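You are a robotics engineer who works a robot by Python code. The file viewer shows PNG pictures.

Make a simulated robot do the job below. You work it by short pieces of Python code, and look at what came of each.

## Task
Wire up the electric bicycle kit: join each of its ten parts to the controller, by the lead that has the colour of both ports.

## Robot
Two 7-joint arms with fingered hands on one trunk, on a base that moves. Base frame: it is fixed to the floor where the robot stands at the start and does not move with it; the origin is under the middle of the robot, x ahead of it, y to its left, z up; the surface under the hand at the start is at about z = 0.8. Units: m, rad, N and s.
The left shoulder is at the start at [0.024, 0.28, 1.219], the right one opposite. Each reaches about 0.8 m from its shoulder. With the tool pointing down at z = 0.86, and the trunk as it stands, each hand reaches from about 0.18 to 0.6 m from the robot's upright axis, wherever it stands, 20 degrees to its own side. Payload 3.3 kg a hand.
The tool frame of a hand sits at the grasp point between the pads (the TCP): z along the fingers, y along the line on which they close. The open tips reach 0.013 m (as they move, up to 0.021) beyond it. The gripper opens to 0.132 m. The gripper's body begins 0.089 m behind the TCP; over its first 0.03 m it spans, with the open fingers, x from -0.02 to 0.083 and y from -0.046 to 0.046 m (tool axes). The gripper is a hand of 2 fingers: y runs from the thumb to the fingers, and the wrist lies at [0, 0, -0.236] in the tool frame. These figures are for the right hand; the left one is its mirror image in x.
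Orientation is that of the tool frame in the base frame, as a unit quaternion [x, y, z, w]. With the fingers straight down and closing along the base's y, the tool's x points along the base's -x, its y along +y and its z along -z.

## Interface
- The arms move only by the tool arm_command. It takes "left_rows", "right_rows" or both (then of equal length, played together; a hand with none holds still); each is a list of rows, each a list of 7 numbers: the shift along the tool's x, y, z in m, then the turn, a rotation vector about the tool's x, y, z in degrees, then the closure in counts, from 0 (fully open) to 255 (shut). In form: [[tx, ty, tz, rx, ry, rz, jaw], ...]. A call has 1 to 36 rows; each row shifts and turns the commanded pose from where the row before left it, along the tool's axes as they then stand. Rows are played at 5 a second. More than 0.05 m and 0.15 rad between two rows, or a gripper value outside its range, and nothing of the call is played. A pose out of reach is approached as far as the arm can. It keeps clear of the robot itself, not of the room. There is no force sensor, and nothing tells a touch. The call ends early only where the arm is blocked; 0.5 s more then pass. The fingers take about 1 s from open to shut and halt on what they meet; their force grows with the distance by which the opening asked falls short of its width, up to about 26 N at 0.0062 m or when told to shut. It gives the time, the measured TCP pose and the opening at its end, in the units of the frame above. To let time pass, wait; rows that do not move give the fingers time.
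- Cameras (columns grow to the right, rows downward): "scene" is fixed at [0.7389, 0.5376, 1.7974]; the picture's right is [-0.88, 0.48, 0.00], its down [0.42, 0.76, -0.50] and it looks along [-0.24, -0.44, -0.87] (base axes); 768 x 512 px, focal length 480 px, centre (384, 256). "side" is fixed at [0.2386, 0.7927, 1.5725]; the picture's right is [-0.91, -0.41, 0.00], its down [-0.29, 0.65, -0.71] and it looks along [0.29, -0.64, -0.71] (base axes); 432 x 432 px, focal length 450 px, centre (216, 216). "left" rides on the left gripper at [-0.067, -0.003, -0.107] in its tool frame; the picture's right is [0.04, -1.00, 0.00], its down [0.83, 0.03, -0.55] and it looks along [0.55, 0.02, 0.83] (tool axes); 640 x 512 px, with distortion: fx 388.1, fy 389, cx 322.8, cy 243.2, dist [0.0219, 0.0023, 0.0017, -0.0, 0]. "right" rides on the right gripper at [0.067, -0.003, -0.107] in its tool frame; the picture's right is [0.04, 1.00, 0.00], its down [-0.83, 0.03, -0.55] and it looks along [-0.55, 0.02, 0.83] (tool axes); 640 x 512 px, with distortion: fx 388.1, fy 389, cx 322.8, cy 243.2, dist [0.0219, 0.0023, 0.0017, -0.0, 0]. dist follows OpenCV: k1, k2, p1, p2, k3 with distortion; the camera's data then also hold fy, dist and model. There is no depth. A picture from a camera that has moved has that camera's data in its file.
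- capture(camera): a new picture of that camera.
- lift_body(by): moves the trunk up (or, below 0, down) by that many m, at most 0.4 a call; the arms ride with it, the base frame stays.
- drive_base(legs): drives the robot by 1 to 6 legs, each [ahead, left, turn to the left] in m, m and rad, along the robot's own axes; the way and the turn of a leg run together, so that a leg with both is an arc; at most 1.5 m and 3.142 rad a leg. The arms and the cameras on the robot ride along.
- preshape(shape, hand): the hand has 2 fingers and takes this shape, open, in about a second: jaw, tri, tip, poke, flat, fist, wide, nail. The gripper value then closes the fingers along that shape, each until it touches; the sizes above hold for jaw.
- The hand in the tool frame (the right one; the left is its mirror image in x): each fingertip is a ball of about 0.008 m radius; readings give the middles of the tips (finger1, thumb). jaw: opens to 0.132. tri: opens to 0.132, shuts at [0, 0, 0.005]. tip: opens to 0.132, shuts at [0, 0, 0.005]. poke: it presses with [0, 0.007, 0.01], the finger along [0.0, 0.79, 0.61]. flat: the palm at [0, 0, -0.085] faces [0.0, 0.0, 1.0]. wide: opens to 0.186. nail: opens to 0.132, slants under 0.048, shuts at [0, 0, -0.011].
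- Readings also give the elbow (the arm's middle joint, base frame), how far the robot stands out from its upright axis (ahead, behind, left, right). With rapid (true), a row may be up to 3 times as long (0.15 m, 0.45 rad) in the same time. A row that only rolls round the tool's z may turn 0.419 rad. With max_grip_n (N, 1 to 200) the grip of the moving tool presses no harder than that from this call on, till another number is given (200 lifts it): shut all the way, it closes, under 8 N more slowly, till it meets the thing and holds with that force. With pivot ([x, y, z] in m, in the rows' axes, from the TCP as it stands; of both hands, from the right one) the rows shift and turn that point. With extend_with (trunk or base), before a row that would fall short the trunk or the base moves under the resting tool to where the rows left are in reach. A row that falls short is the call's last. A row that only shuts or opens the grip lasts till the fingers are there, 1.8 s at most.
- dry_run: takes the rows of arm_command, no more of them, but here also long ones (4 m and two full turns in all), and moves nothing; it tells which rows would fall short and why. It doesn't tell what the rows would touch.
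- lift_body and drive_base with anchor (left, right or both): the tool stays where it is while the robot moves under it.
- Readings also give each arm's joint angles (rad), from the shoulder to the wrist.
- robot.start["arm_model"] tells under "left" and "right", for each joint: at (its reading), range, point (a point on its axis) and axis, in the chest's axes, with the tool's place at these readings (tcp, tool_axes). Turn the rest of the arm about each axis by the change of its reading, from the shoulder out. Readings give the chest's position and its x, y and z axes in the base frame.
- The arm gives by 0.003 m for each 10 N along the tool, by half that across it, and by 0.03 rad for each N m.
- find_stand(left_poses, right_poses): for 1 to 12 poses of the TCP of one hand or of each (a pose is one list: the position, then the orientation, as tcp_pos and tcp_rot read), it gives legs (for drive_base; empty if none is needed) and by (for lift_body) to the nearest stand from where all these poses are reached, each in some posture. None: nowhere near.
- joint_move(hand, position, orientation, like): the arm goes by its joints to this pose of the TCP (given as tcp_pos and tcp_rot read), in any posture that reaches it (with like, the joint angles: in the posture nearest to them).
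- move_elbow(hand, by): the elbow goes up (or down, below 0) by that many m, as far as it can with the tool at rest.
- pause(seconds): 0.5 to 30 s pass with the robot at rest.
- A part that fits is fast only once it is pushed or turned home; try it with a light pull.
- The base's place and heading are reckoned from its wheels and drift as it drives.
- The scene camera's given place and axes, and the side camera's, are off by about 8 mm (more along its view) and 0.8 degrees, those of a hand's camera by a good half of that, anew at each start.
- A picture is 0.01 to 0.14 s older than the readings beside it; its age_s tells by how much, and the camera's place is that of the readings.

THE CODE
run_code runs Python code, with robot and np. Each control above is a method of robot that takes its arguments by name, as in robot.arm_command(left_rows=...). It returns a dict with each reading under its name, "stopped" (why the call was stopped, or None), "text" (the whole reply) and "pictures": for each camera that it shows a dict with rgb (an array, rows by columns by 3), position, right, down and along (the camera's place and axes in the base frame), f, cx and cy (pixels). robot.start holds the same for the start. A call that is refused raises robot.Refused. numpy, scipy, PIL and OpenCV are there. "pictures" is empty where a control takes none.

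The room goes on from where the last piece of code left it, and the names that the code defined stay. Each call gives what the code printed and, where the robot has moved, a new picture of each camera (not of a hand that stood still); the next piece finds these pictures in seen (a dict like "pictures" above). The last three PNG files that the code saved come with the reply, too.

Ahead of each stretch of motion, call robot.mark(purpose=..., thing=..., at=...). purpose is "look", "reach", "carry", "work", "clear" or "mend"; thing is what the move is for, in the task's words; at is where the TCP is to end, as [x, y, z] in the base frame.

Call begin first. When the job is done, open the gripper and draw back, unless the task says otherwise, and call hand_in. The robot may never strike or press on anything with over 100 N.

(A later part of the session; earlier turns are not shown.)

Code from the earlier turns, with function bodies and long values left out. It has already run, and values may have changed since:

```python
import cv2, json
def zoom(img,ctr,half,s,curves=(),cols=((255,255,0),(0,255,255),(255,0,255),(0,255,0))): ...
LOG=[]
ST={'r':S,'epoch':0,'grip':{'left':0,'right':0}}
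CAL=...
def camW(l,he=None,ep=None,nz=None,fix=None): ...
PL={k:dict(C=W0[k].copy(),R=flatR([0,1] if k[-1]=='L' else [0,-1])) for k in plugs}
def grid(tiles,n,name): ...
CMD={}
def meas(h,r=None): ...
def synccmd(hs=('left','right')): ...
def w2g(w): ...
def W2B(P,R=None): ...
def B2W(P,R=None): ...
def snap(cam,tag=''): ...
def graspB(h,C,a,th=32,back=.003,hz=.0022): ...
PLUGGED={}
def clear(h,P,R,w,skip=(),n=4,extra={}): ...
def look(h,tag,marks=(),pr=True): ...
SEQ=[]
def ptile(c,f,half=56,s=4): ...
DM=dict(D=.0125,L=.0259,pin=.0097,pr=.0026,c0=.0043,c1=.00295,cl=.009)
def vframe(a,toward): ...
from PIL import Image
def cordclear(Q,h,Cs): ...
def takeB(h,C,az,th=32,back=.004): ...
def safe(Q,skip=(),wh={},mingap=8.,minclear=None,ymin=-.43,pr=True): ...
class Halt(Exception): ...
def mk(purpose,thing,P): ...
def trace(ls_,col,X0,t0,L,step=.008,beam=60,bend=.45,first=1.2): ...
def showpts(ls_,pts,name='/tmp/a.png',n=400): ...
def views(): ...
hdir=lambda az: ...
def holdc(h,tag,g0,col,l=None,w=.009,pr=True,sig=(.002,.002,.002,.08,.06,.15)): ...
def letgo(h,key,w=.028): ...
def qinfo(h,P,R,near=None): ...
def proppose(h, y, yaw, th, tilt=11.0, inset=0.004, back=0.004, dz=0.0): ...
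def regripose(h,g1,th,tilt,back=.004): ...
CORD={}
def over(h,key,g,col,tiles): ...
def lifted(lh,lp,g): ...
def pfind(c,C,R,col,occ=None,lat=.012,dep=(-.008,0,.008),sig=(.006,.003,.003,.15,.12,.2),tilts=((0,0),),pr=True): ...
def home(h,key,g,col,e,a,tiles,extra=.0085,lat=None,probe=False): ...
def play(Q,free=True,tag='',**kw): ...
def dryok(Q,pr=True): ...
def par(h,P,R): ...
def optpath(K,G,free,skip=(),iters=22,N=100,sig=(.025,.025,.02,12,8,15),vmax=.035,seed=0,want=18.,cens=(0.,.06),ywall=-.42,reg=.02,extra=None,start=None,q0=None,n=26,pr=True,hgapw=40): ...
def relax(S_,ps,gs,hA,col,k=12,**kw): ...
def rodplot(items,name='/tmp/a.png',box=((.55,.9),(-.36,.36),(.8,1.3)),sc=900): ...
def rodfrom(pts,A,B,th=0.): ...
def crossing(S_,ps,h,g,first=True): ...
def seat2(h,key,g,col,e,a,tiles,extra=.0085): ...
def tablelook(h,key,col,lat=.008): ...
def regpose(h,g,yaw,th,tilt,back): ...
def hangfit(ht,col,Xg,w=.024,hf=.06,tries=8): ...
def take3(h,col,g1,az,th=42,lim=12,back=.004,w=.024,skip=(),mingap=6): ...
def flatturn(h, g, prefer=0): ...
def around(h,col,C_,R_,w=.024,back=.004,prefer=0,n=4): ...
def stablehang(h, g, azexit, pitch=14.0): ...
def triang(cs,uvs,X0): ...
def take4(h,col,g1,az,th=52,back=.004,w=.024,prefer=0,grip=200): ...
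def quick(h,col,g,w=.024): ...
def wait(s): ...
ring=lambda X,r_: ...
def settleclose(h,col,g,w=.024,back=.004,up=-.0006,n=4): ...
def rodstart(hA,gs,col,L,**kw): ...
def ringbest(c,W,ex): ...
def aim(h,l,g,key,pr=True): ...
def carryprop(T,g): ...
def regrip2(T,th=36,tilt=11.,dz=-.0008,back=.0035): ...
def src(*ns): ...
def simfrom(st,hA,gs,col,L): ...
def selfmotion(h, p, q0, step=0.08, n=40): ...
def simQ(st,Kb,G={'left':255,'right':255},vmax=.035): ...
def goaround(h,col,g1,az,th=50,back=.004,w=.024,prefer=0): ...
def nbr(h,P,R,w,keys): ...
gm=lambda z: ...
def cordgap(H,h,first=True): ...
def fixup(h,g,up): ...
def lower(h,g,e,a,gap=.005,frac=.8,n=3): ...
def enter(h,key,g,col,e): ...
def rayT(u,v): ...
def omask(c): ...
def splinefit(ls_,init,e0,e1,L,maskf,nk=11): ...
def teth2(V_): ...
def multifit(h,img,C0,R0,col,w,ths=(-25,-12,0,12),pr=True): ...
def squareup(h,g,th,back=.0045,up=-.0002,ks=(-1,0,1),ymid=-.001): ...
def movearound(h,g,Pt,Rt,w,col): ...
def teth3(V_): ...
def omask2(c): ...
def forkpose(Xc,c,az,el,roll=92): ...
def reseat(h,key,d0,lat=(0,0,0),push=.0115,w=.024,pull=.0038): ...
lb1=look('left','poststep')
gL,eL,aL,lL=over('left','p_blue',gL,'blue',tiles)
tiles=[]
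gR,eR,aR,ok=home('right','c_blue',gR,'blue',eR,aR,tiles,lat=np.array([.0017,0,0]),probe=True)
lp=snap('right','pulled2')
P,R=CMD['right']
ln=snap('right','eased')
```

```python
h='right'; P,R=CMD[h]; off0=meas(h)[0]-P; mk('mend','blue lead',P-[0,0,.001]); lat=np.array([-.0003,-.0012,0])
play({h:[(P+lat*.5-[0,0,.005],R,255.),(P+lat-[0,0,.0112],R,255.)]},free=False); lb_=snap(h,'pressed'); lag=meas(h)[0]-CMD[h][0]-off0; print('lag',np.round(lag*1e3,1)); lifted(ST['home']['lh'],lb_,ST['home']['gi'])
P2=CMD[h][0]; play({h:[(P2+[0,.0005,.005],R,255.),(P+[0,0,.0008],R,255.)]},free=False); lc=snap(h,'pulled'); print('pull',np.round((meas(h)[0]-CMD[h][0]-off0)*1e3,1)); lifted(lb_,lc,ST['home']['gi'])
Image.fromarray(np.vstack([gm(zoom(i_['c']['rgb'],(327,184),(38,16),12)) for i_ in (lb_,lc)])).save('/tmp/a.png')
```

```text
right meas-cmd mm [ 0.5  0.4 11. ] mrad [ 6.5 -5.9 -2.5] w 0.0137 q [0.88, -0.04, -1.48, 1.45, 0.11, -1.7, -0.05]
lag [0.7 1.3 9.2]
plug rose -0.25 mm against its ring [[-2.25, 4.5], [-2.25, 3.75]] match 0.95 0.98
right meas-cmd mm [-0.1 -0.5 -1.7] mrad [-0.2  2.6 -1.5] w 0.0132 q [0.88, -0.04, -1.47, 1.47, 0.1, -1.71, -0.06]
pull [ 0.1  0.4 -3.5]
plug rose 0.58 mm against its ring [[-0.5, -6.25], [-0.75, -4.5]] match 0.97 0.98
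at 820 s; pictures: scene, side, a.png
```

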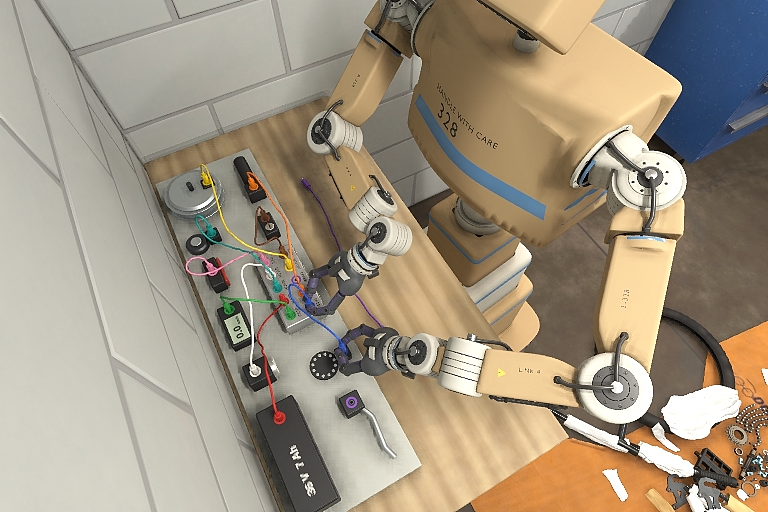

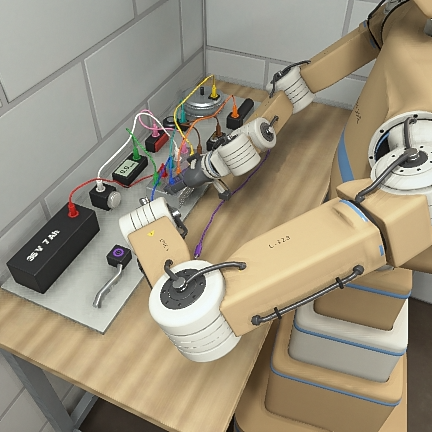

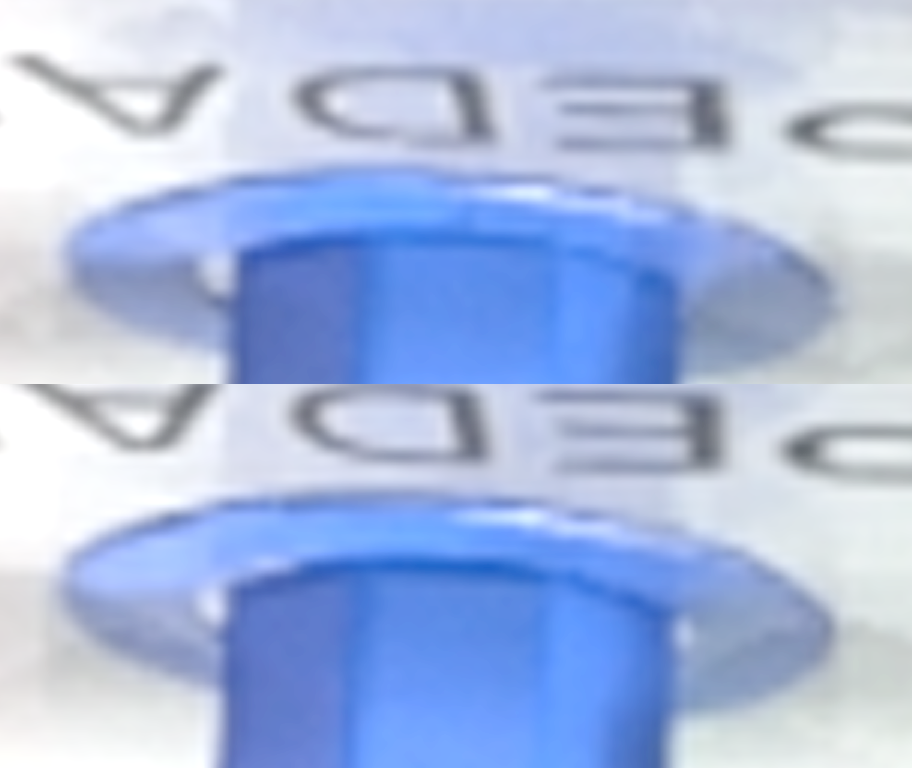

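```python
P,R=CMD[h]; mk('clear','blue lead',P-[0,0,.004]); play({h:[(P-[0,0,.0065],R,255.)]},free=False); print(np.round((meas(h)[0]-CMD[h][0]-off0)*1e3,1)); ln=snap(h,'eased'); d=lifted(lb_,ln,ST['home']['gi'])
if d<.7:
    play({h:[(P-[0,0,.004],R,w2g(.021))]},free=False); PLUGGED['c_blue']=1; synccmd((h,)); lo=snap(h,'open')
    Image.fromarray(np.vstack([gm(zoom(i_['c']['rgb'],(327,184),(38,16),12)) for i_ in (ln,lo)])).save('/tmp/a.png')
```

```text
right meas-cmd mm [-0.  -0.2  6. ] mrad [ 2.1 -3.8 -2.3] w 0.0133 q [0.88, -0.04, -1.48, 1.46, 0.11, -1.7, -0.05]
[0.2 0.7 4.2]
plug rose 0.33 mm against its ring [[-0.75, -2.75], [-0.5, -1.75]] match 0.96 0.99
right meas-cmd mm [-0.3 -1.3  2.6] mrad [-0.2  2.6 -1.5] w 0.0162 q [0.88, -0.04, -1.48, 1.46, 0.1, -1.7, -0.06]
at 821 s; pictures: scene, side, a.png
```

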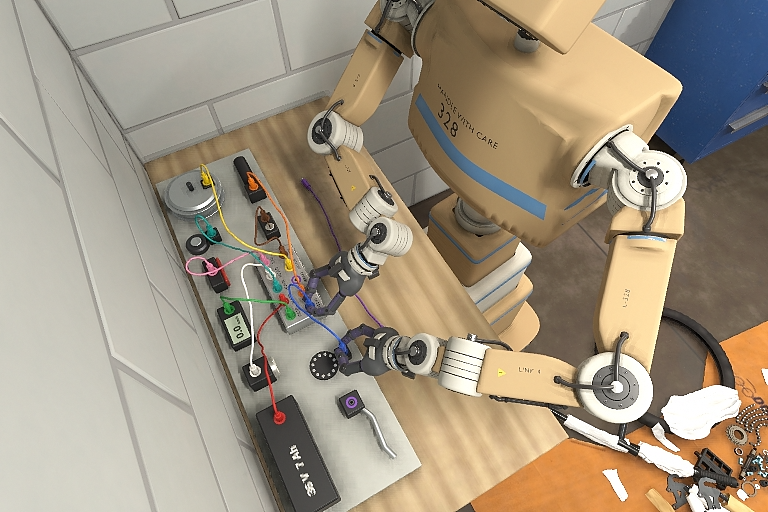

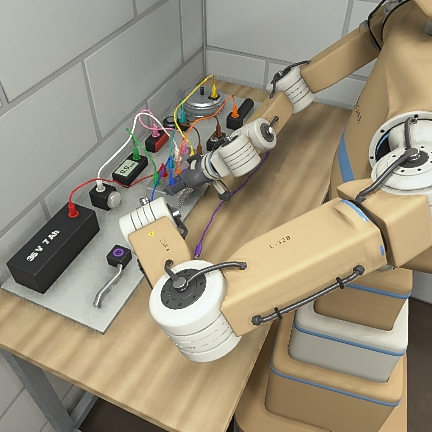

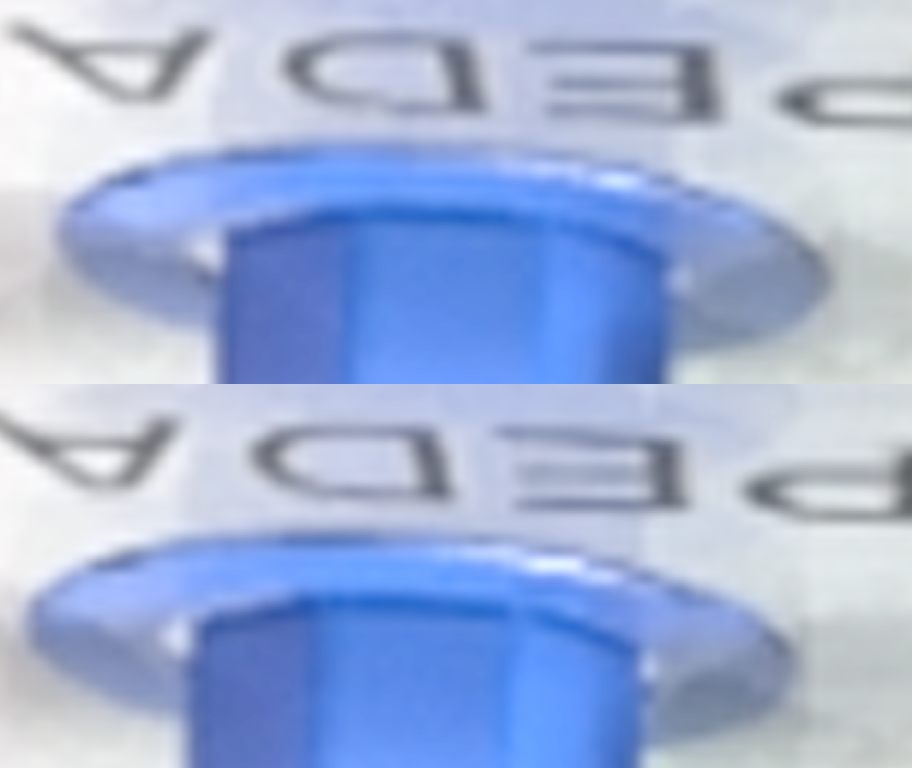

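```python
tiles=[]; gL,eL,aL,lL=over('left','p_blue',gL,'blue',tiles); gL=fixup('left',gL,0.); eL,aL=aim('left',lL,gL,'p_blue'); SEQ.clear()
gL,eL,aL=enter('left','p_blue',gL,'blue',eL); Image.fromarray(gL['tile']).save('/tmp/a.png')
```

```text
over      up 1.9 side -0.2 along 1.4 theta 47.2 yaw -1.6 roll 2.0 (84/131) col 1.00 w 0.0118
tip-port mm [-0.6  1.3  5.1] tilt deg [0.1 0.1] ring 93 [-0.6  0.8  0.4] marks ['p_blue']
tip-port mm [ 0.5 -0.2  4.7] tilt deg [0.1 0.1] ring 95 [-0.6  0.7  0.4] marks ['p_blue']
left meas-cmd mm [1.1 0.7 2. ] mrad [ 5.3 -2.   2.2] w 0.0115 q [1.16, 0.71, -1.53, 1.68, -0.53, -0.13, -0.32]
lag [0.9 1.3 2. ]
entering  up -0.4 side -0.5 along 2.1 theta 53.4 yaw -1.3 roll 2.1 (76/122) col 1.00 w 0.0115
tip-port mm [-1.   2.1 -1.6] tilt deg [-3.8  4.7] ring 68 [ 0.5 -0.5 -1.6] marks []
ball line [ 0.8  0.3 21.6]
at 822 s; pictures: scene, left, side, a.png
```

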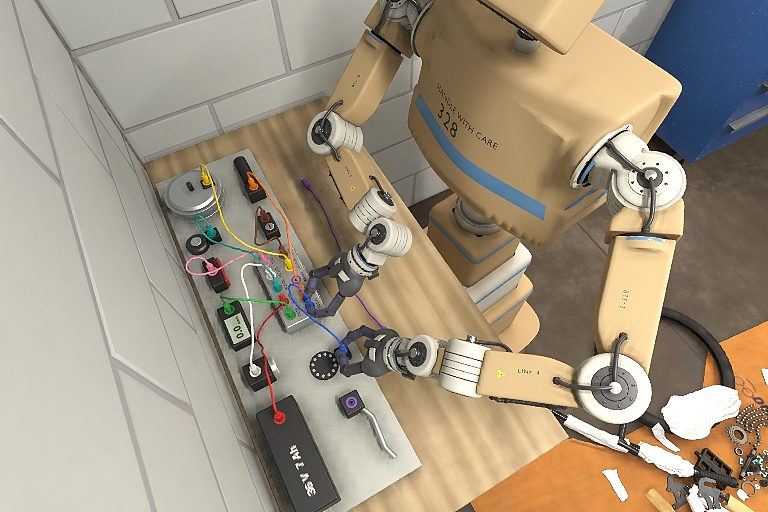

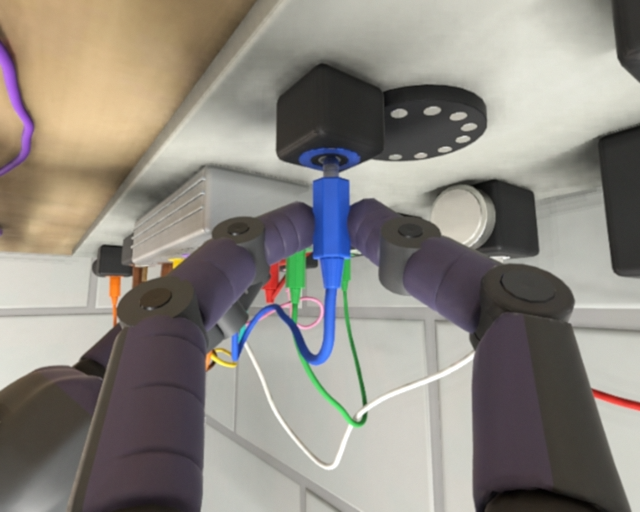

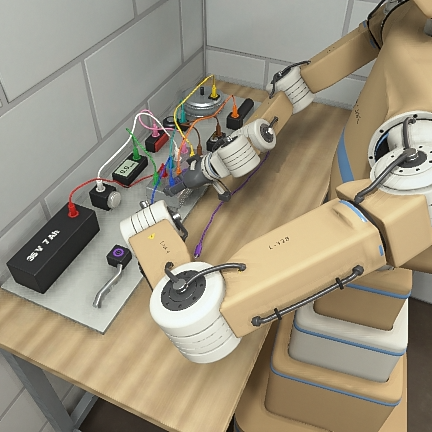

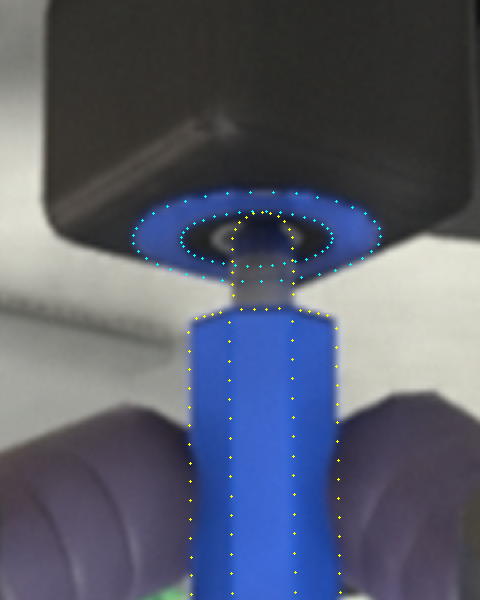

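```python
def home2(h,key,g,col,e,a,tiles,lat,extra=.0105):
    gi=g; z0=meas(h)[0][2]; e0=e[2]; P,R=CMD[h]; d=DM['pin']+e[2]+extra; off0=ST.get('off0',meas(h)[0]-P); lat=np.array(lat)
    play({h:[(P+lat*.5-[0,0,.004],R,255.)]},free=False); lg=meas(h)[0]-CMD[h][0]-off0; l=look(h,'probe',pr=False); g=holdc(h,'probe',g,col,l=l); e_,a_=aim(h,l,g,key); tiles.append(g['tile']); print('probe lag',np.round(lg*1e3,1),'moved %.1f'%((meas(h)[0][2]-z0)*1e3))
    if lg[2]>.0038 or meas(h)[0][2]-z0>-.0015: return g,e_,a_,False
    play({h:[(P+lat-[0,0,d*u],R,255.) for u in(.62,1)]},free=False,max_grip_n=200)
    lh=look(h,'home',pr=False); g=holdc(h,'home',g,col,l=lh); tiles.append(zoom(lh['c']['rgb'],(327,212),(48,60),5)); lag=meas(h)[0]-CMD[h][0]-off0; dep=e0+meas(h)[0][2]-z0; print('lag',np.round(lag*1e3,1),'depth by arm %.1f'%(dep*1e3))
    ST['home']=dict(lh=lh,lag=lag,off0=off0,gi=gi); return g,e_,a_,bool(dep<-.0092 and lag[2]>.003)
ST['off0']=np.array([.0003,-.0003,.0002]); tiles=[]; eL[2]=-.0024
gL2,e_,a_,ok=home2('left','p_blue',gL,'blue',eL,aL,tiles,[-.0004,0,0]); print(ok); grid([cv2.resize(t,(480,600)) for t in tiles],3,'/tmp/a.png')
```

```text
left meas-cmd mm [ 1.2 -0.2  2.7] mrad [ 3.  -4.9  4.6] w 0.0116 q [1.15, 0.71, -1.53, 1.67, -0.52, -0.13, -0.33]
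probe     up -2.4 side -0.4 along 2.0 theta 52.3 yaw -0.7 roll 1.1 (77/110) col 1.00 w 0.0116
tip-port mm [ 0.5 -0.6 -4.7] tilt deg [-3.6  3.3] ring 58 [-0.1 -0.6 -1.3] marks []
probe lag [0.9 0.1 2.5] moved -3.3
left meas-cmd mm [ 2.6 -0.6  8.3] mrad [ -8.7 -12.2   1.3] w 0.0119 q [1.13, 0.7, -1.53, 1.64, -0.49, -0.12, -0.36]
home      up -0.4 side 0.0 along -0.0 theta 48.2 yaw -1.0 roll 1.3 (71/96) col 1.00 w 0.0119
lag [ 2.3 -0.3  8.1] depth by arm -13.9
True
at 823 s; pictures: scene, left, side, a.png
```

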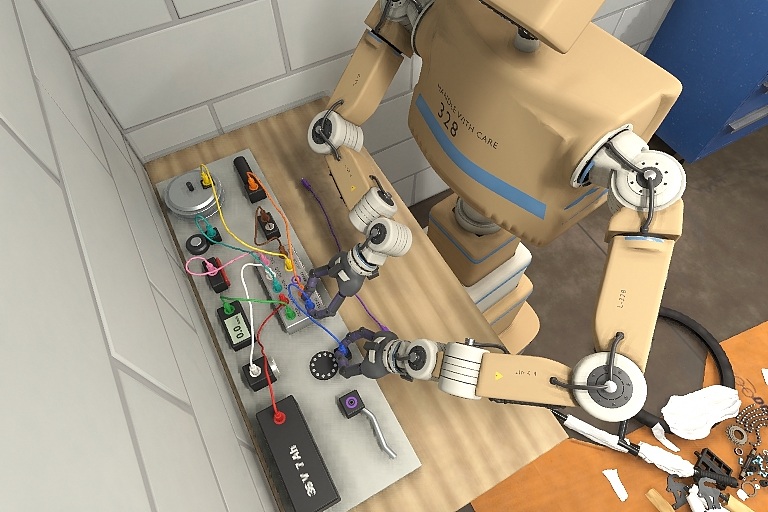

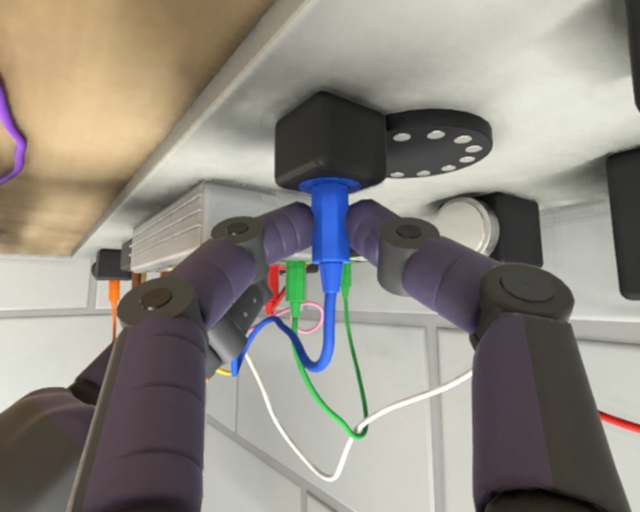

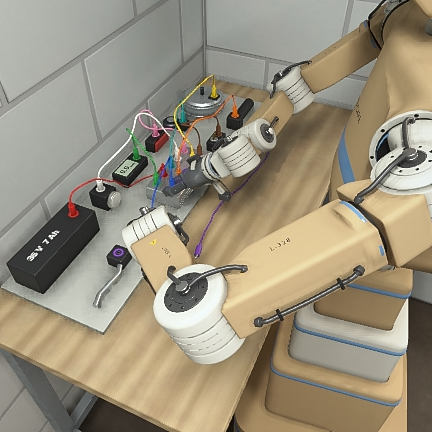

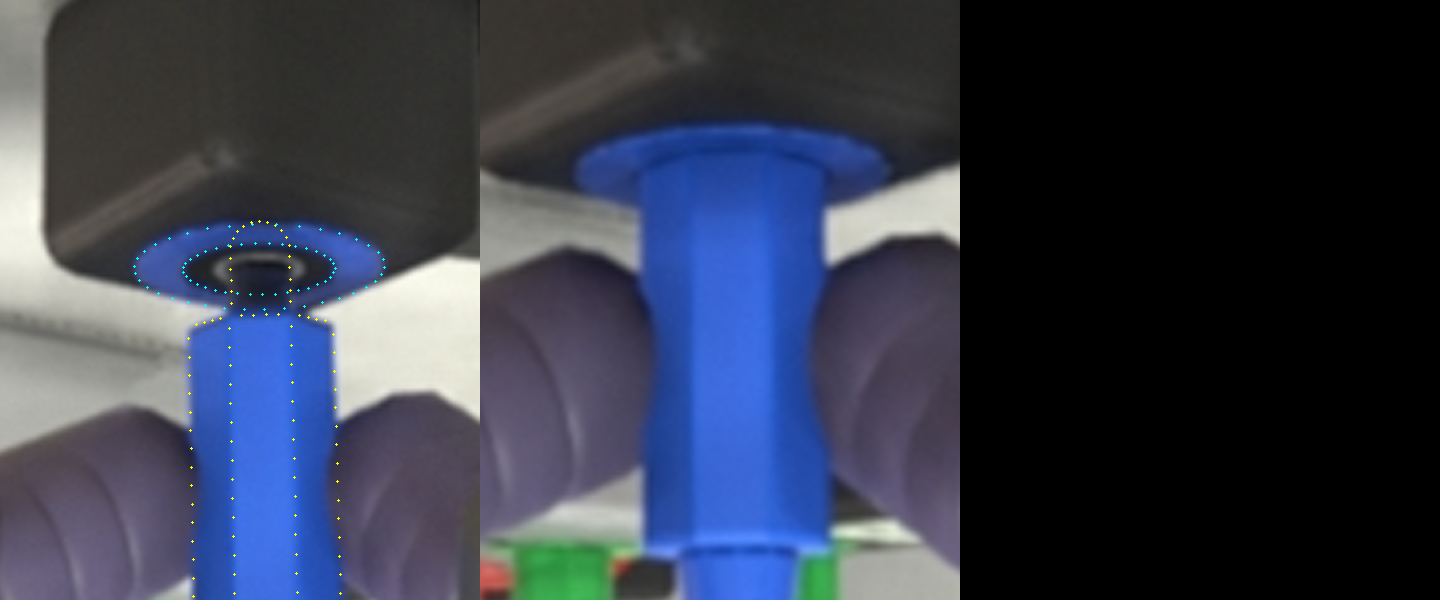

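```python
def pull2(h,up=.0036):
    H=ST['home']; lag=H['lag']*[.5,.5,1]; P,R=CMD[h]; play({h:[(P+lag*.6,R,255.),(P+lag+[0,0,up],R,255.)]},free=False); pl=(meas(h)[0]-CMD[h][0]-H['off0']); print('pull',np.round(pl*1e3,1))
    lp=snap(h,'pulled'); d=lifted(H['lh'],lp,H['gi']); Image.fromarray(np.vstack([gm(zoom(i_['c']['rgb'],(329,186),(38,16),12)) for i_ in (H['lh'],lp)])).save('/tmp/a.png'); return d,pl
d,pl=pull2('left',.004)
```

```text
left meas-cmd mm [-0.3 -1.1 -1.3] mrad [ 0.5 -1.7  2.9] w 0.0117 q [1.14, 0.7, -1.53, 1.65, -0.52, -0.13, -0.34]
pull [-0.6 -0.8 -1.5]
plug rose 0.08 mm against its ring [[1.0, -3.5], [-0.25, -3.25]] match 0.98 0.97
at 824 s; pictures: scene, side, a.png
```

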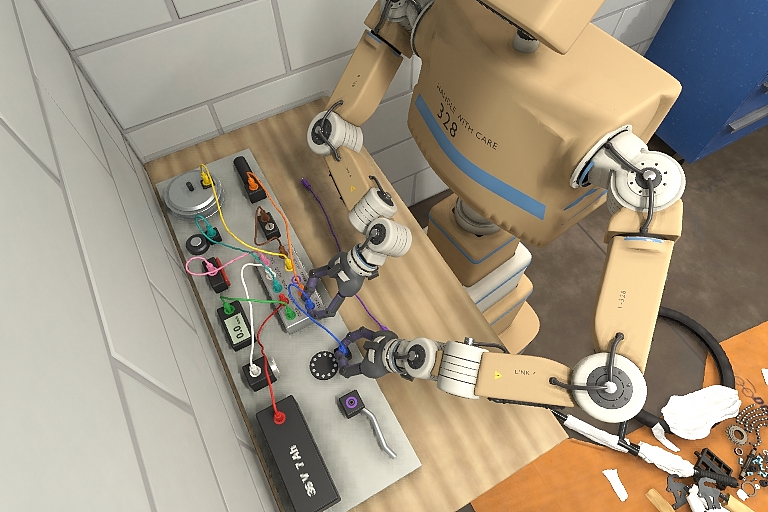

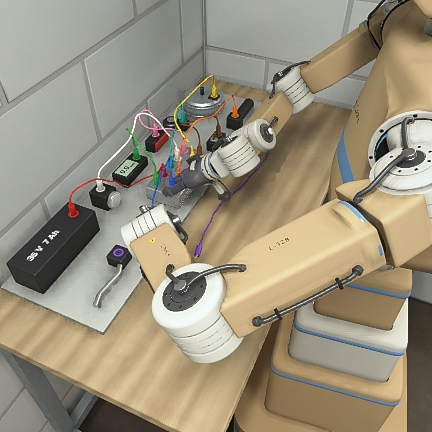

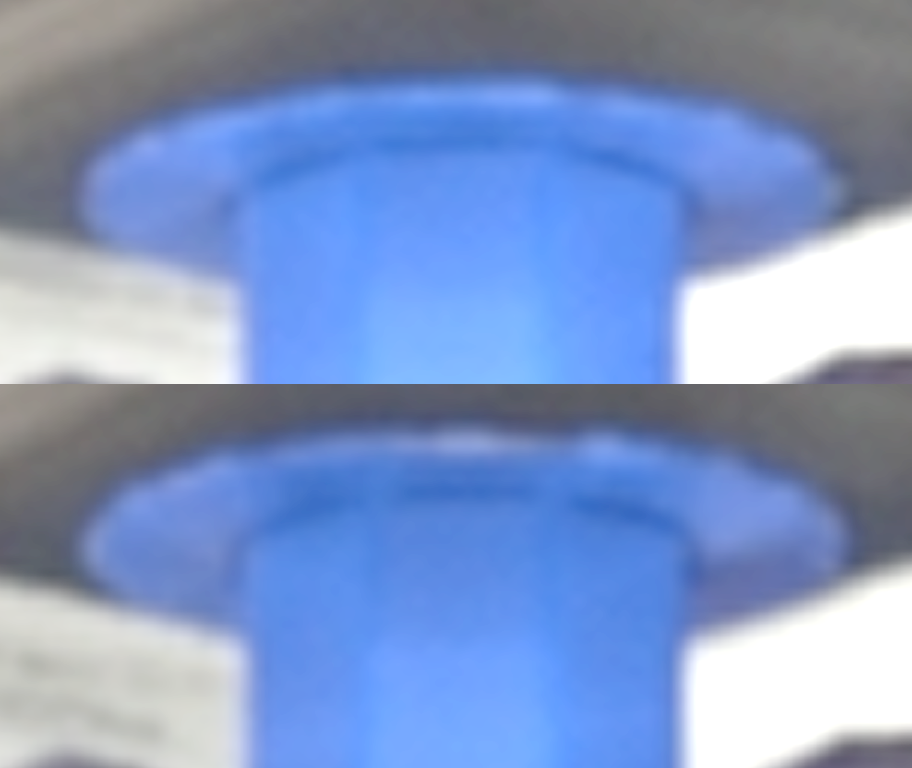

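```python
mk('clear','blue lead',CMD['left'][0]); letgo('left','p_blue',.026)
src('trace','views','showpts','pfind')
lR=look('right','free',pr=False); lL=look('left','free',pr=False)
```

```text
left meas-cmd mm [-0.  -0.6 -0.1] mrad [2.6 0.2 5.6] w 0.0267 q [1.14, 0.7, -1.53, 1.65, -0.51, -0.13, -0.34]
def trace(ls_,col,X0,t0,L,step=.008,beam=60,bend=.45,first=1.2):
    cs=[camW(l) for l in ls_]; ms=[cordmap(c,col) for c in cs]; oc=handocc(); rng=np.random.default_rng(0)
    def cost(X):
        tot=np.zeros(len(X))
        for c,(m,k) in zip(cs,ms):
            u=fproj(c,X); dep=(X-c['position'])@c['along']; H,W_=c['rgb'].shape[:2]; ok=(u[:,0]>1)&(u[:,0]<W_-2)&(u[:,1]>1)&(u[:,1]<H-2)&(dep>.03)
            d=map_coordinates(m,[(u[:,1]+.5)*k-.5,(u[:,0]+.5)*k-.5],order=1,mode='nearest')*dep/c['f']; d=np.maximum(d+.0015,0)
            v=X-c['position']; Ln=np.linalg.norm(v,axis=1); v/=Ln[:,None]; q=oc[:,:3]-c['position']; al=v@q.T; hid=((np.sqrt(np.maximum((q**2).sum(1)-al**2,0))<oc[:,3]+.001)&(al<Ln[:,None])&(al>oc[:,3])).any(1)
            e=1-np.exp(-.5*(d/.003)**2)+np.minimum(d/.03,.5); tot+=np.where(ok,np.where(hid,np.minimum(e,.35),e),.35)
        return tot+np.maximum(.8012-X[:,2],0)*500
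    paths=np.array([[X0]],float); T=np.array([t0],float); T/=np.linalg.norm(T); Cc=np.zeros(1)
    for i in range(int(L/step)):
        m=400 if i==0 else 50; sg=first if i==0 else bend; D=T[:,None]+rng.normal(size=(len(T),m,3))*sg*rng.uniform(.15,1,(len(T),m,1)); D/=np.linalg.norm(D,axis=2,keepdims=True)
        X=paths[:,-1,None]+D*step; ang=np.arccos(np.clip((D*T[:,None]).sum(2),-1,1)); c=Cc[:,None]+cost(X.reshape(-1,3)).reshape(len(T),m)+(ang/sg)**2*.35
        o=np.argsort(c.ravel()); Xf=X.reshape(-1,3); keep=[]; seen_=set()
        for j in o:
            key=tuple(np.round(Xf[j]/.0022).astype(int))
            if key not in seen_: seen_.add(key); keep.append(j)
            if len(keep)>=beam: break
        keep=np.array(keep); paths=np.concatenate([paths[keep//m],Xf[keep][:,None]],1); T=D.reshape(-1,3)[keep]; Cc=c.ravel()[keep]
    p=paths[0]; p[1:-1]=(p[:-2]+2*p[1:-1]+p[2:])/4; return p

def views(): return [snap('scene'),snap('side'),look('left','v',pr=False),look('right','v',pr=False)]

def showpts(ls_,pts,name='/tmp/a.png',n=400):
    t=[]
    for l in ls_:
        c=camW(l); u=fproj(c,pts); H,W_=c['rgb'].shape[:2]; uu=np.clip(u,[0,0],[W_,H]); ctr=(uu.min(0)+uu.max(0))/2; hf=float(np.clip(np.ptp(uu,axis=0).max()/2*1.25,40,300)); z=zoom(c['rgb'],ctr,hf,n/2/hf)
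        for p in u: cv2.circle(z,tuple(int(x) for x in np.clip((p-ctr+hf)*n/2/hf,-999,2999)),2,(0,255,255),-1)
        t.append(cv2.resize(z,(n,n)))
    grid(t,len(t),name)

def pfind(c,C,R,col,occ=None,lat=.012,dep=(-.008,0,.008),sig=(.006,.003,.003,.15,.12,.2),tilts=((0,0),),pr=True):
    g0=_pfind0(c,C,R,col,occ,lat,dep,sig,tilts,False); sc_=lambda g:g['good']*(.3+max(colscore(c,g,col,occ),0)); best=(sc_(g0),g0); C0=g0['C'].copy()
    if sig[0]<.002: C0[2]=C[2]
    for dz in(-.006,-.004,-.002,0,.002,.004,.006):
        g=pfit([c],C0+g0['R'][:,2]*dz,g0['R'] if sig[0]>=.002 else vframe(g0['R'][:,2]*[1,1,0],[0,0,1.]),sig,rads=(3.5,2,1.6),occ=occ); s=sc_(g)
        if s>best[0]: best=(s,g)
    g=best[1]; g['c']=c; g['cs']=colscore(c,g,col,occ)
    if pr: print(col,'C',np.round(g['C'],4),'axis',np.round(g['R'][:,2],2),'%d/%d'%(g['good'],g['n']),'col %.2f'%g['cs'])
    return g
at 826 s; pictures: scene, left, side
```

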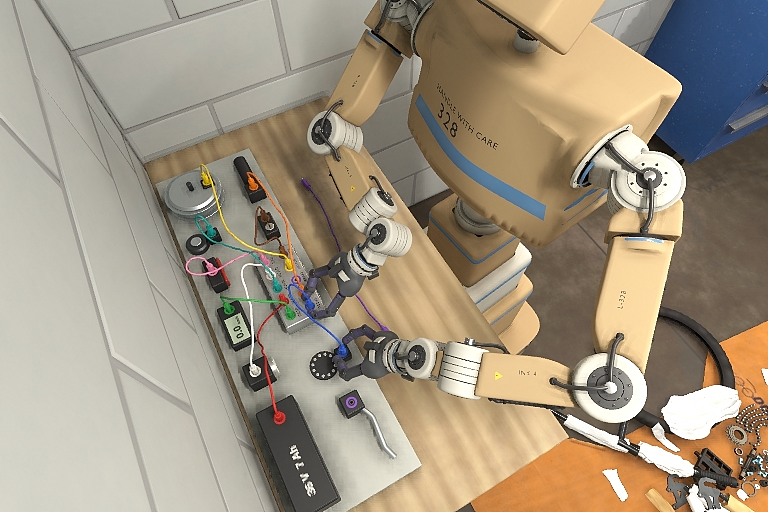

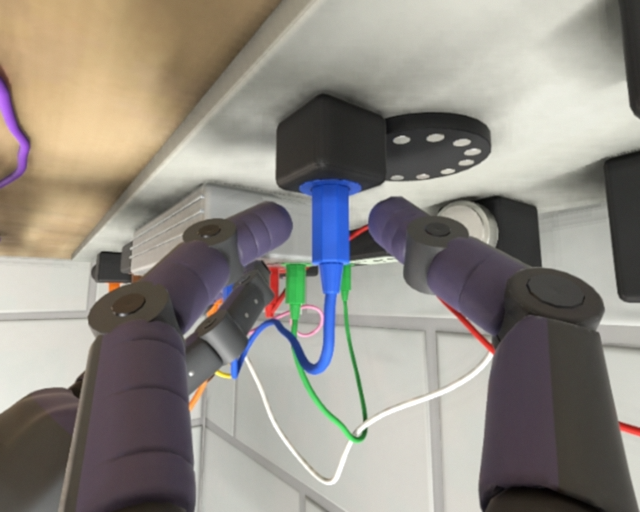

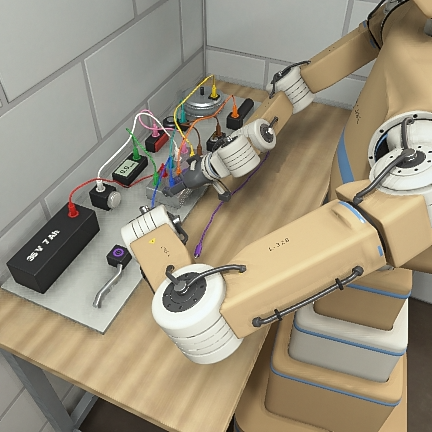

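```python
ls=views(); Wb=CAL['W']['c_blue']; pts=trace(ls,'blue',Wb+[0,0,.034],[0,0,1.],.28); j=np.linalg.norm(pts-(CAL['W']['p_blue']+[0,0,.034]),axis=1); print(j.min(),j.argmin()); pts=pts[:j.argmin()+1]; print(np.round(pts[::3],3).tolist()); showpts(ls,pts,'/tmp/a.png'); CORD['blue']=pts
c=camW(lb1); gp=pfind(c,np.array([.539,.21,.8064]),vframe(hdir(110),[0,0,1.]),'purple',lat=.012,dep=(0,),sig=(.0004,.005,.005,.2,.01,.1)); Image.fromarray(ptile(c,gp,(50,60),4)).save('/tmp/b.png')
print(np.degrees(np.arctan2(gp['R'][1,2],gp['R'][0,2])))
```

```text
0.012165446797455723 33
[[0.671, 0.099, 0.886], [0.672, 0.096, 0.909], [0.681, 0.081, 0.923], [0.693, 0.068, 0.912], [0.698, 0.082, 0.896], [0.696, 0.105, 0.89], [0.688, 0.127, 0.892], [0.68, 0.15, 0.893], [0.673, 0.172, 0.9], [0.665, 0.193, 0.903], [0.656, 0.213, 0.894], [0.647, 0.227, 0.877]]
purple C [0.5466 0.2179 0.8072] axis [-0.22  0.97 -0.03] 70/112 col 0.98
102.9283224650907
at 826 s; pictures: a.png, b.png
```

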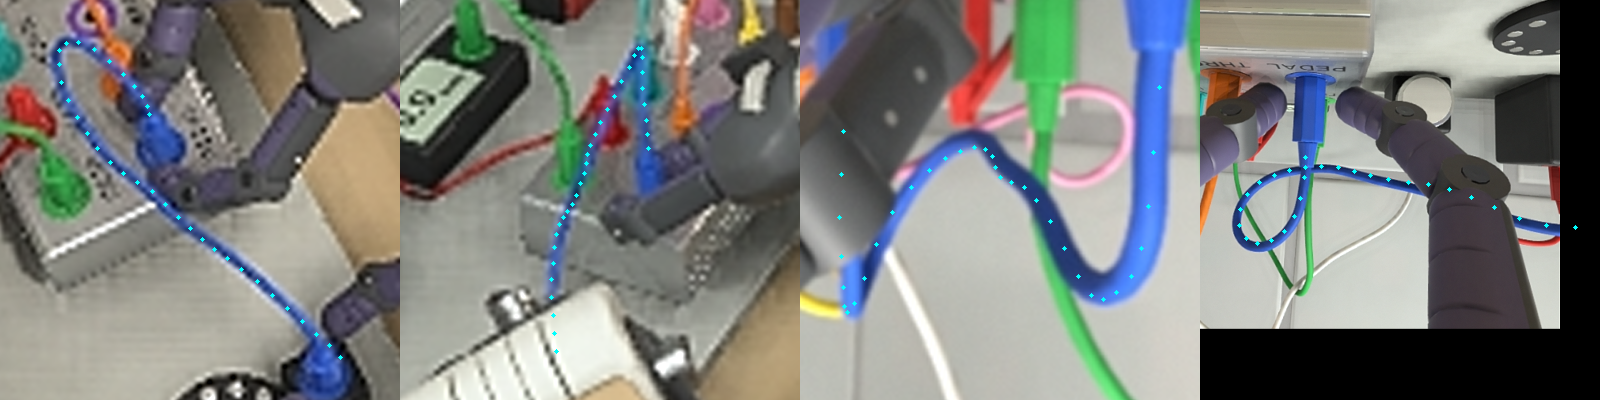

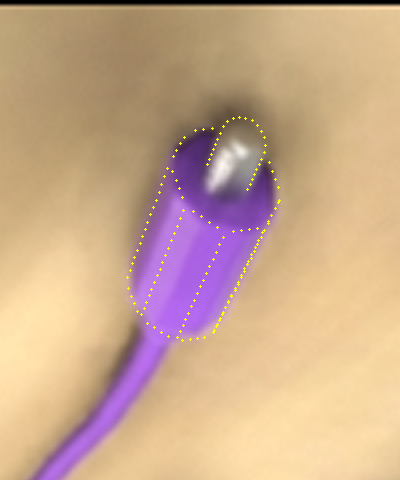

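```python
ls0=[e for e in LOG if e['cam']=='scene' and e['tag']=='step']; 
c=camW(ls[0]); 
PL['purple_L'].update(C=np.array([.546,.216,.8064]),R=vframe(hdir(104),[0,0,1.]))
for th in (46,50,54,58,62):
    o=[]
    for az in (-6,-3,0,3,6):
        P,R=takeB('right',CAL['W']['c_purple']+[0,0,.013],az,th,.003)
        o.append((az,nbr('right',P,R,.0105,['c_orange','c_yellow'])[0],nbr('right',P,R,.018,['c_orange','c_yellow'])[0]))
    P,R=takeB('right',CAL['W']['c_purple']+[0,0,.013],0,th,.003); print(th,o,qinfo('right',P,R)[:2],clear('right',P,R,.018,skip=('c_orange','c_yellow'),n=2))
for az in (90,97,104):
    P,R=graspB('right',PL['purple_L']['C'],hdir(az),34,.0035,.0002); print('pick',az,qinfo('right',P,R),clear('right',P,R,.0175,skip=('table','purple_L'),n=2),cordclear('right',P,R,.0175) if False else '')
for y,yaw in ((.172,42),(.172,46)):
    P,R,C,a=proppose('right',y,yaw,34,tilt=0,inset=.0045-.00005*yaw,dz=.003); print(y,yaw,clear('right',P,R,.019,skip=('plate','table','purple_L'),n=2))
    for th,tilt in ((50,14),(54,14),(58,14)):
        gg=dict(C=C-[0,0,.003],R=vframe(a,[0,0,1.])); Pt,Rt=regripose('right',gg,th,tilt,.004); qi=qinfo('right',Pt,Rt); print('   ',th,tilt,clear('right',Pt-[0,0,.0008],Rt,.018,skip=('table','purple_L'),n=2),qi)
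print(np.round(CORD['orange'][::3],3).tolist()); print(np.round(CORD['yellow'][::4],3).tolist())
```

```text
46 [(-6, -3.9, -5.0), (-3, -3.0, -4.3), (0, -1.9, -3.2), (3, -0.6, -1.9), (6, 0.7, -0.8)] ([0.8, 0.3, -1.3, 1.8, -0.1, -1.6, -0.0], 0.36) [(6.6, 'ctrl', 'fnail'), (27.7, 'c_blue', 'fknuck')]
50 [(-6, -4.0, -5.3), (-3, -2.9, -4.3), (0, -1.6, -3.0), (3, -0.2, -1.5), (6, 1.2, -0.8)] ([0.9, 0.3, -1.4, 1.8, -0.1, -1.6, 0.1], 0.37) [(7.0, 'ctrl', 'fnail'), (27.7, 'c_blue', 'fknuck')]
54 [(-6, -3.9, -5.5), (-3, -2.6, -4.2), (0, -1.2, -2.6), (3, 0.3, -1.0), (6, 1.4, -0.7)] ([1.0, 0.3, -1.6, 1.8, -0.1, -1.6, 0.2], 0.36) [(7.3, 'ctrl', 'fnail'), (27.8, 'c_blue', 'fknuck')]
58 [(-6, -3.7, -5.4), (-3, -2.3, -3.8), (0, -0.7, -2.1), (3, 0.8, -0.4), (6, 1.6, -0.5)] ([1.0, 0.3, -1.7, 1.8, -0.2, -1.7, 0.5], 0.34) [(7.7, 'ctrl', 'fnail'), (27.9, 'c_blue', 'fknuck')]
62 [(-6, -3.3, -5.0), (-3, -1.8, -3.3), (0, -0.2, -1.6), (3, 1.4, 0.2), (6, 1.9, -0.2)] ([1.1, 0.2, -1.9, 1.8, -0.2, -1.7, 0.6], 0.31) [(7.8, 'ctrl', 'fball'), (27.9, 'c_blue', 'fknuck')]
pick 90 ([0.7, 0.2, -1.1, 1.4, -0.7, -0.2, 2.2], 0.59, [0.45, -0.22, 1.0]) [(27.0, 'plate', 'fmid'), (49.1, 'pedal', 'fmid')] 
pick 97 ([0.8, 0.2, -1.2, 1.2, -0.7, -0.0, 2.2], 0.57, [0.47, -0.21, 1.02]) [(22.8, 'plate', 'fmid'), (39.4, 'ctrl', 'palm')] 
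pick 104 ([0.9, 0.1, -1.3, 1.1, -0.8, 0.2, 2.1], 0.52, [0.49, -0.19, 1.04]) [(19.3, 'plate', 'fmid'), (29.4, 'ctrl', 'palm')] 
0.172 42 [(5.0, 'ctrl', 'flink'), (27.8, 'pedal', 'tnail')]
    50 14 [(0.4, 'plate', 'fnail'), (10.9, 'ctrl', 'flink')] ([0.5, -0.0, -1.2, 1.6, 0.2, -1.2, 1.9], 0.4, [0.4, -0.17, 0.97])
    54 14 [(0.2, 'plate', 'fnail'), (11.4, 'ctrl', 'flink')] ([0.5, -0.1, -1.1, 1.5, 0.1, -1.3, 1.9], 0.35, [0.4, -0.16, 0.97])
    58 14 [(0.0, 'plate', 'fnail'), (12.1, 'ctrl', 'flink')] ([0.5, -0.1, -1.1, 1.5, 0.0, -1.4, 1.9], 0.3, [0.41, -0.14, 0.98])
0.172 46 [(7.7, 'ctrl', 'flink'), (26.6, 'pedal', 'tnail')]
    50 14 [(0.4, 'plate', 'fnail'), (13.0, 'ctrl', 'flink')] ([0.5, -0.0, -1.2, 1.5, 0.4, -1.3, 1.8], 0.37, [0.4, -0.16, 0.97])
    54 14 [(0.2, 'plate', 'fnail'), (13.1, 'ctrl', 'flink')] ([0.5, -0.1, -1.2, 1.5, 0.3, -1.3, 1.8], 0.31, [0.4, -0.15, 0.97])
    58 14 [(0.0, 'plate', 'fnail'), (13.5, 'ctrl', 'flink')] ([0.6, -0.1, -1.1, 1.4, -0.0, -1.4, 2.1], 0.3, [0.42, -0.14, 0.98])
[[0.671, 0.063, 0.887], [0.672, 0.06, 0.911], [0.672, 0.052, 0.933], [0.666, 0.038, 0.951], [0.657, 0.024, 0.969], [0.65, 0.005, 0.98], [0.644, -0.018, 0.982], [0.64, -0.04, 0.975], [0.64, -0.062, 0.965], [0.64, -0.084, 0.956], [0.639, -0.107, 0.95], [0.641, -0.131, 0.949], [0.643, -0.155, 0.95], [0.644, -0.179, 0.95], [0.647, -0.202, 0.945], [0.652, -0.223, 0.935], [0.657, -0.241, 0.92], [0.658, -0.255, 0.9]]
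[[0.671, -0.009, 0.887], [0.686, -0.01, 0.915], [0.707, -0.019, 0.935], [0.73, -0.04, 0.942], [0.747, -0.066, 0.947], [0.758, -0.096, 0.944], [0.757, -0.127, 0.941], [0.755, -0.158, 0.944], [0.75, -0.189, 0.949], [0.745, -0.221, 0.951], [0.741, -0.253, 0.952], [0.745, -0.284, 0.948], [0.753, -0.309, 0.932]]
at 826 s; pictures: none, as the robot has not moved
```

```python
synccmd(); p0R=par('right',*CMD['right']); p0L=par('left',*CMD['left']); print(np.round(p0R,3),np.round(p0L,3),ST['grip'])
Pg,Rg=W2B(*graspB('right',PL['purple_L']['C'],hdir(103),34,.0035,.0002)); pH=par('right',Pg-hdir(103)*.007+[0,0,.029],Rg)
KR=np.array([p0R+np.r_[-hdir(p0R[3])*.018+[0,0,.003],0,0,0],p0R+np.r_[-hdir(p0R[3])*.055+[0,0,.018],4,-2,-6],[.575,.125,.925,40,32,120],[.555,.18,.895,85,32,35],pH])
KL=np.array([p0L+np.r_[-hdir(p0L[3])*.016+[0,0,.003],0,0,0],p0L+np.r_[-hdir(p0L[3])*.05+[0,0,.016],0,0,0],[.58,.31,.895,-55,41,180],[.555,.35,.905,-57,40,180],[.55,.36,.907,-58,40,180]])
gw=w2g(.021)
Q,Kb=optpath({'left':KL,'right':KR},{'left':[w2g(.026)]*2+[w2g(.024)]*3,'right':[gw,gw,w2g(.0175),w2g(.0175),w2g(.0175)]},{'right':[2,3]},skip=('purple_L',),iters=20,vmax=.035)
print(len(Q['right']),dryok(Q)); print([nbr('right',*B2W(p,r_),.021,['c_orange','c_blue'])[0] for p,r_,_ in Q['right'][:6]],[nbr('left',*B2W(p,r_),.026,['p_blue'])[0] for p,r_,_ in Q['left'][:6]])
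print([round(float(np.linalg.norm(a[0]-b[0]))*1e3) for a,b in zip([CMD['right']]+Q['right'],Q['right'])])
```

```text
[  0.671   0.1     0.866  -7.564  41.892 182.29 ] [  0.652   0.219   0.853 -53.253  42.692 177.696] {'left': 204.77272727272725, 'right': 214.4318181818182}
left end q [1.05, 1.28, -1.38, 1.93, -0.57, 0.23, -0.56] elbow [0.24, 0.62, 1.17] min y 0.542 margin 0.64
   clearance 9.2 (mid 41.0) body 0.224
right end q [0.88, 0.15, -1.15, 1.2, -0.9, 0.05, 2.12] elbow [0.49, -0.21, 1.04] min y -0.306 margin 0.18
   clearance -0.3 (mid 23.9) body 0.055
   gap 62 {'leftlen': 0.8, 'rightlen': 2.3, 'rightlim': 0.9, 't': 2.0}
cost 7.1 -> 6.2 16 s
left [[0.643, 0.231, 0.856, -53.0, 43.0, 178.0], [0.622, 0.259, 0.869, -53.0, 43.0, 178.0], [0.58, 0.31, 0.895, -55.0, 41.0, 180.0], [0.555, 0.35, 0.905, -57.0, 40.0, 180.0], [0.55, 0.36, 0.907, -58.0, 40.0, 180.0]]
right [[0.653, 0.102, 0.869, -8.0, 42.0, 182.0], [0.616, 0.107, 0.884, -4.0, 40.0, 176.0], [0.612, 0.114, 0.884, 45.0, 34.0, 106.0], [0.572, 0.165, 0.877, 82.0, 38.0, 38.0], [0.549, 0.202, 0.838, 103.0, 34.0, -0.0]]
22 True
[5.8, 25.0, 39.1, 39.1, 38.9, 38.9] [7.9, 22.8, 45.7, 59.2, 68.7, 76.4]
[14, 27, 19, 2, 1, 1, 1, 1, 1, 2, 3, 6, 8, 11, 12, 12, 11, 11, 14, 16, 13, 6]
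at 826 s; pictures: scene, side
```

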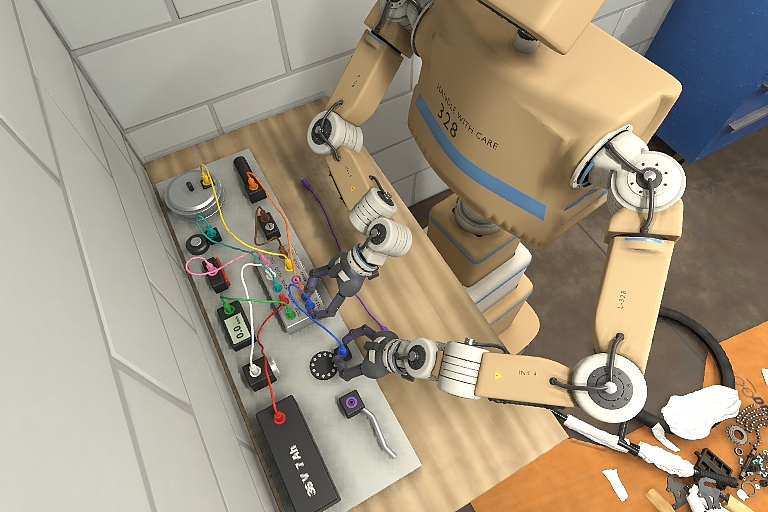

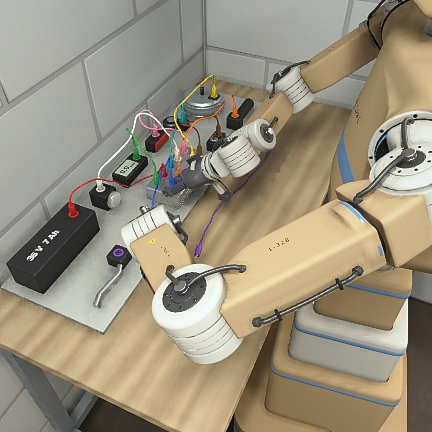

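```python
KR=np.array([p0R+np.r_[-hdir(p0R[3])*.016+[0,0,.003],0,0,0],p0R+np.r_[-hdir(p0R[3])*.045+[0,0,.014],6,-2,-12],[.592,.125,.897,42,35,110],[.563,.168,.88,82,37,40],pH])
Q,Kb=optpath({'left':KL,'right':KR},{'left':[w2g(.026)]*2+[w2g(.024)]*3,'right':[gw,gw,w2g(.0175),w2g(.0175),w2g(.0175)]},{'right':[(2,(.003,.003,.004,6,4,8)),(3,(.003,.003,.004,5,4,8))]},skip=('purple_L',),iters=10,vmax=.02,reg=.1)
ok=dryok(Q); print(len(Q['right']),ok); print([nbr('right',*B2W(p,r_),.021,['c_orange','c_blue'])[0] for p,r_,_ in Q['right'][:6]])
print([round(float(np.linalg.norm(a[0]-b[0]))*1e3) for a,b in zip([CMD['right']]+Q['right'],Q['right'])]); print(safe(Q,skip=('purple_L','c_blue'),minclear=0))
```

```text
left end q [1.05, 1.28, -1.38, 1.93, -0.57, 0.23, -0.56] elbow [0.24, 0.62, 1.17] min y 0.539 margin 0.64
   clearance 6.4 (mid 35.3) body 0.224
right end q [0.88, 0.15, -1.16, 1.2, -0.9, 0.05, 2.12] elbow [0.49, -0.21, 1.04] min y -0.293 margin 0.22
   clearance -0.2 (mid 21.0) body 0.047
   gap 60 {'leftlen': 0.8, 'rightlen': 2.4, 'rightlim': 0.3, 't': 2.0}
cost 5.8 -> 5.5 9 s
left [[0.643, 0.231, 0.856, -53.0, 43.0, 178.0], [0.622, 0.259, 0.869, -53.0, 43.0, 178.0], [0.58, 0.31, 0.895, -55.0, 41.0, 180.0], [0.555, 0.35, 0.905, -57.0, 40.0, 180.0], [0.55, 0.36, 0.907, -58.0, 40.0, 180.0]]
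right [[0.655, 0.102, 0.869, -8.0, 42.0, 182.0], [0.626, 0.106, 0.88, -2.0, 40.0, 170.0], [0.592, 0.125, 0.896, 42.0, 33.0, 109.0], [0.563, 0.168, 0.88, 82.0, 38.0, 40.0], [0.549, 0.202, 0.838, 103.0, 34.0, -0.0]]
22 True
[3.8, 11.3, 24.8, 34.6, 40.7, 45.4]
[8, 15, 17, 13, 9, 7, 6, 5, 5, 6, 6, 7, 7, 8, 8, 9, 9, 10, 13, 15, 13, 6]
left n22 margin 0.56(q4) end [1.09, 1.28, -1.43, 1.93, -0.56, 0.23, -0.56] elbow y 0.53..0.62 z>1.11 clear ((3.9, 'pedal', 'tnail'), 0)
right n22 margin 0.23(q6) end [0.88, 0.15, -1.16, 1.2, -0.9, 0.05, 2.12] elbow y -0.29..-0.15 z>1.03 clear ((2.2, 'ctrl', 'fnail'), 0)
arm gap 0.084 hand gap ((49.7, 'fknuck', 'fmid'), 0)
True
at 826 s; pictures: scene, side
```

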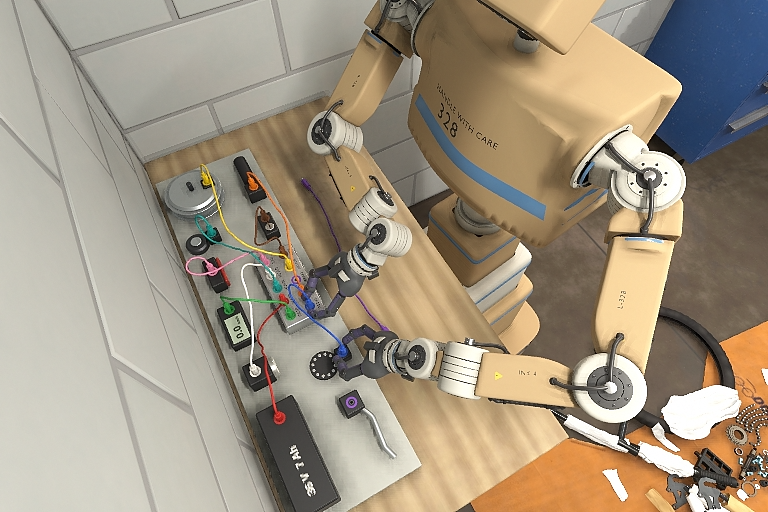

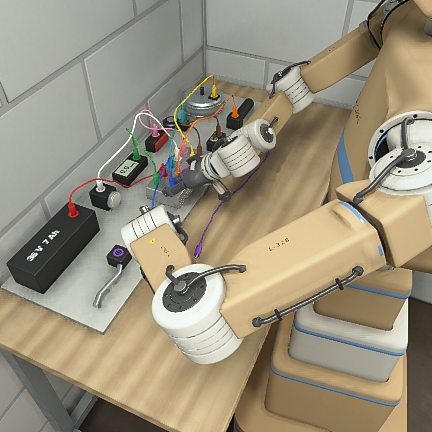

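```python
mk('reach','purple lead',Pg); r=play(Q,free=False)
if r['stopped']: raise Halt(r['stopped'])
l,g1=tablelook('right','purple_L','purple'); print(np.degrees(np.arctan2(g1['R'][1,2],g1['R'][0,2])))
```

```text
left meas-cmd mm [ 0.7  0.8 -1.1] mrad [-2.8  5.3  0.3] w 0.0256 q [1.16, 1.29, -1.52, 1.95, -0.53, 0.23, -0.54]
right meas-cmd mm [-0.9  1.5 -0.1] mrad [ 4.9 -2.4 -7.1] w 0.0183 q [0.83, 0.14, -1.05, 1.22, -0.96, -0.02, 2.07]
purple C [0.547  0.2168 0.8062] axis [-0.22  0.97  0.  ] 93/128 col 1.00
102.98841544605409
at 830 s; pictures: scene, right, left, side, a.png
```

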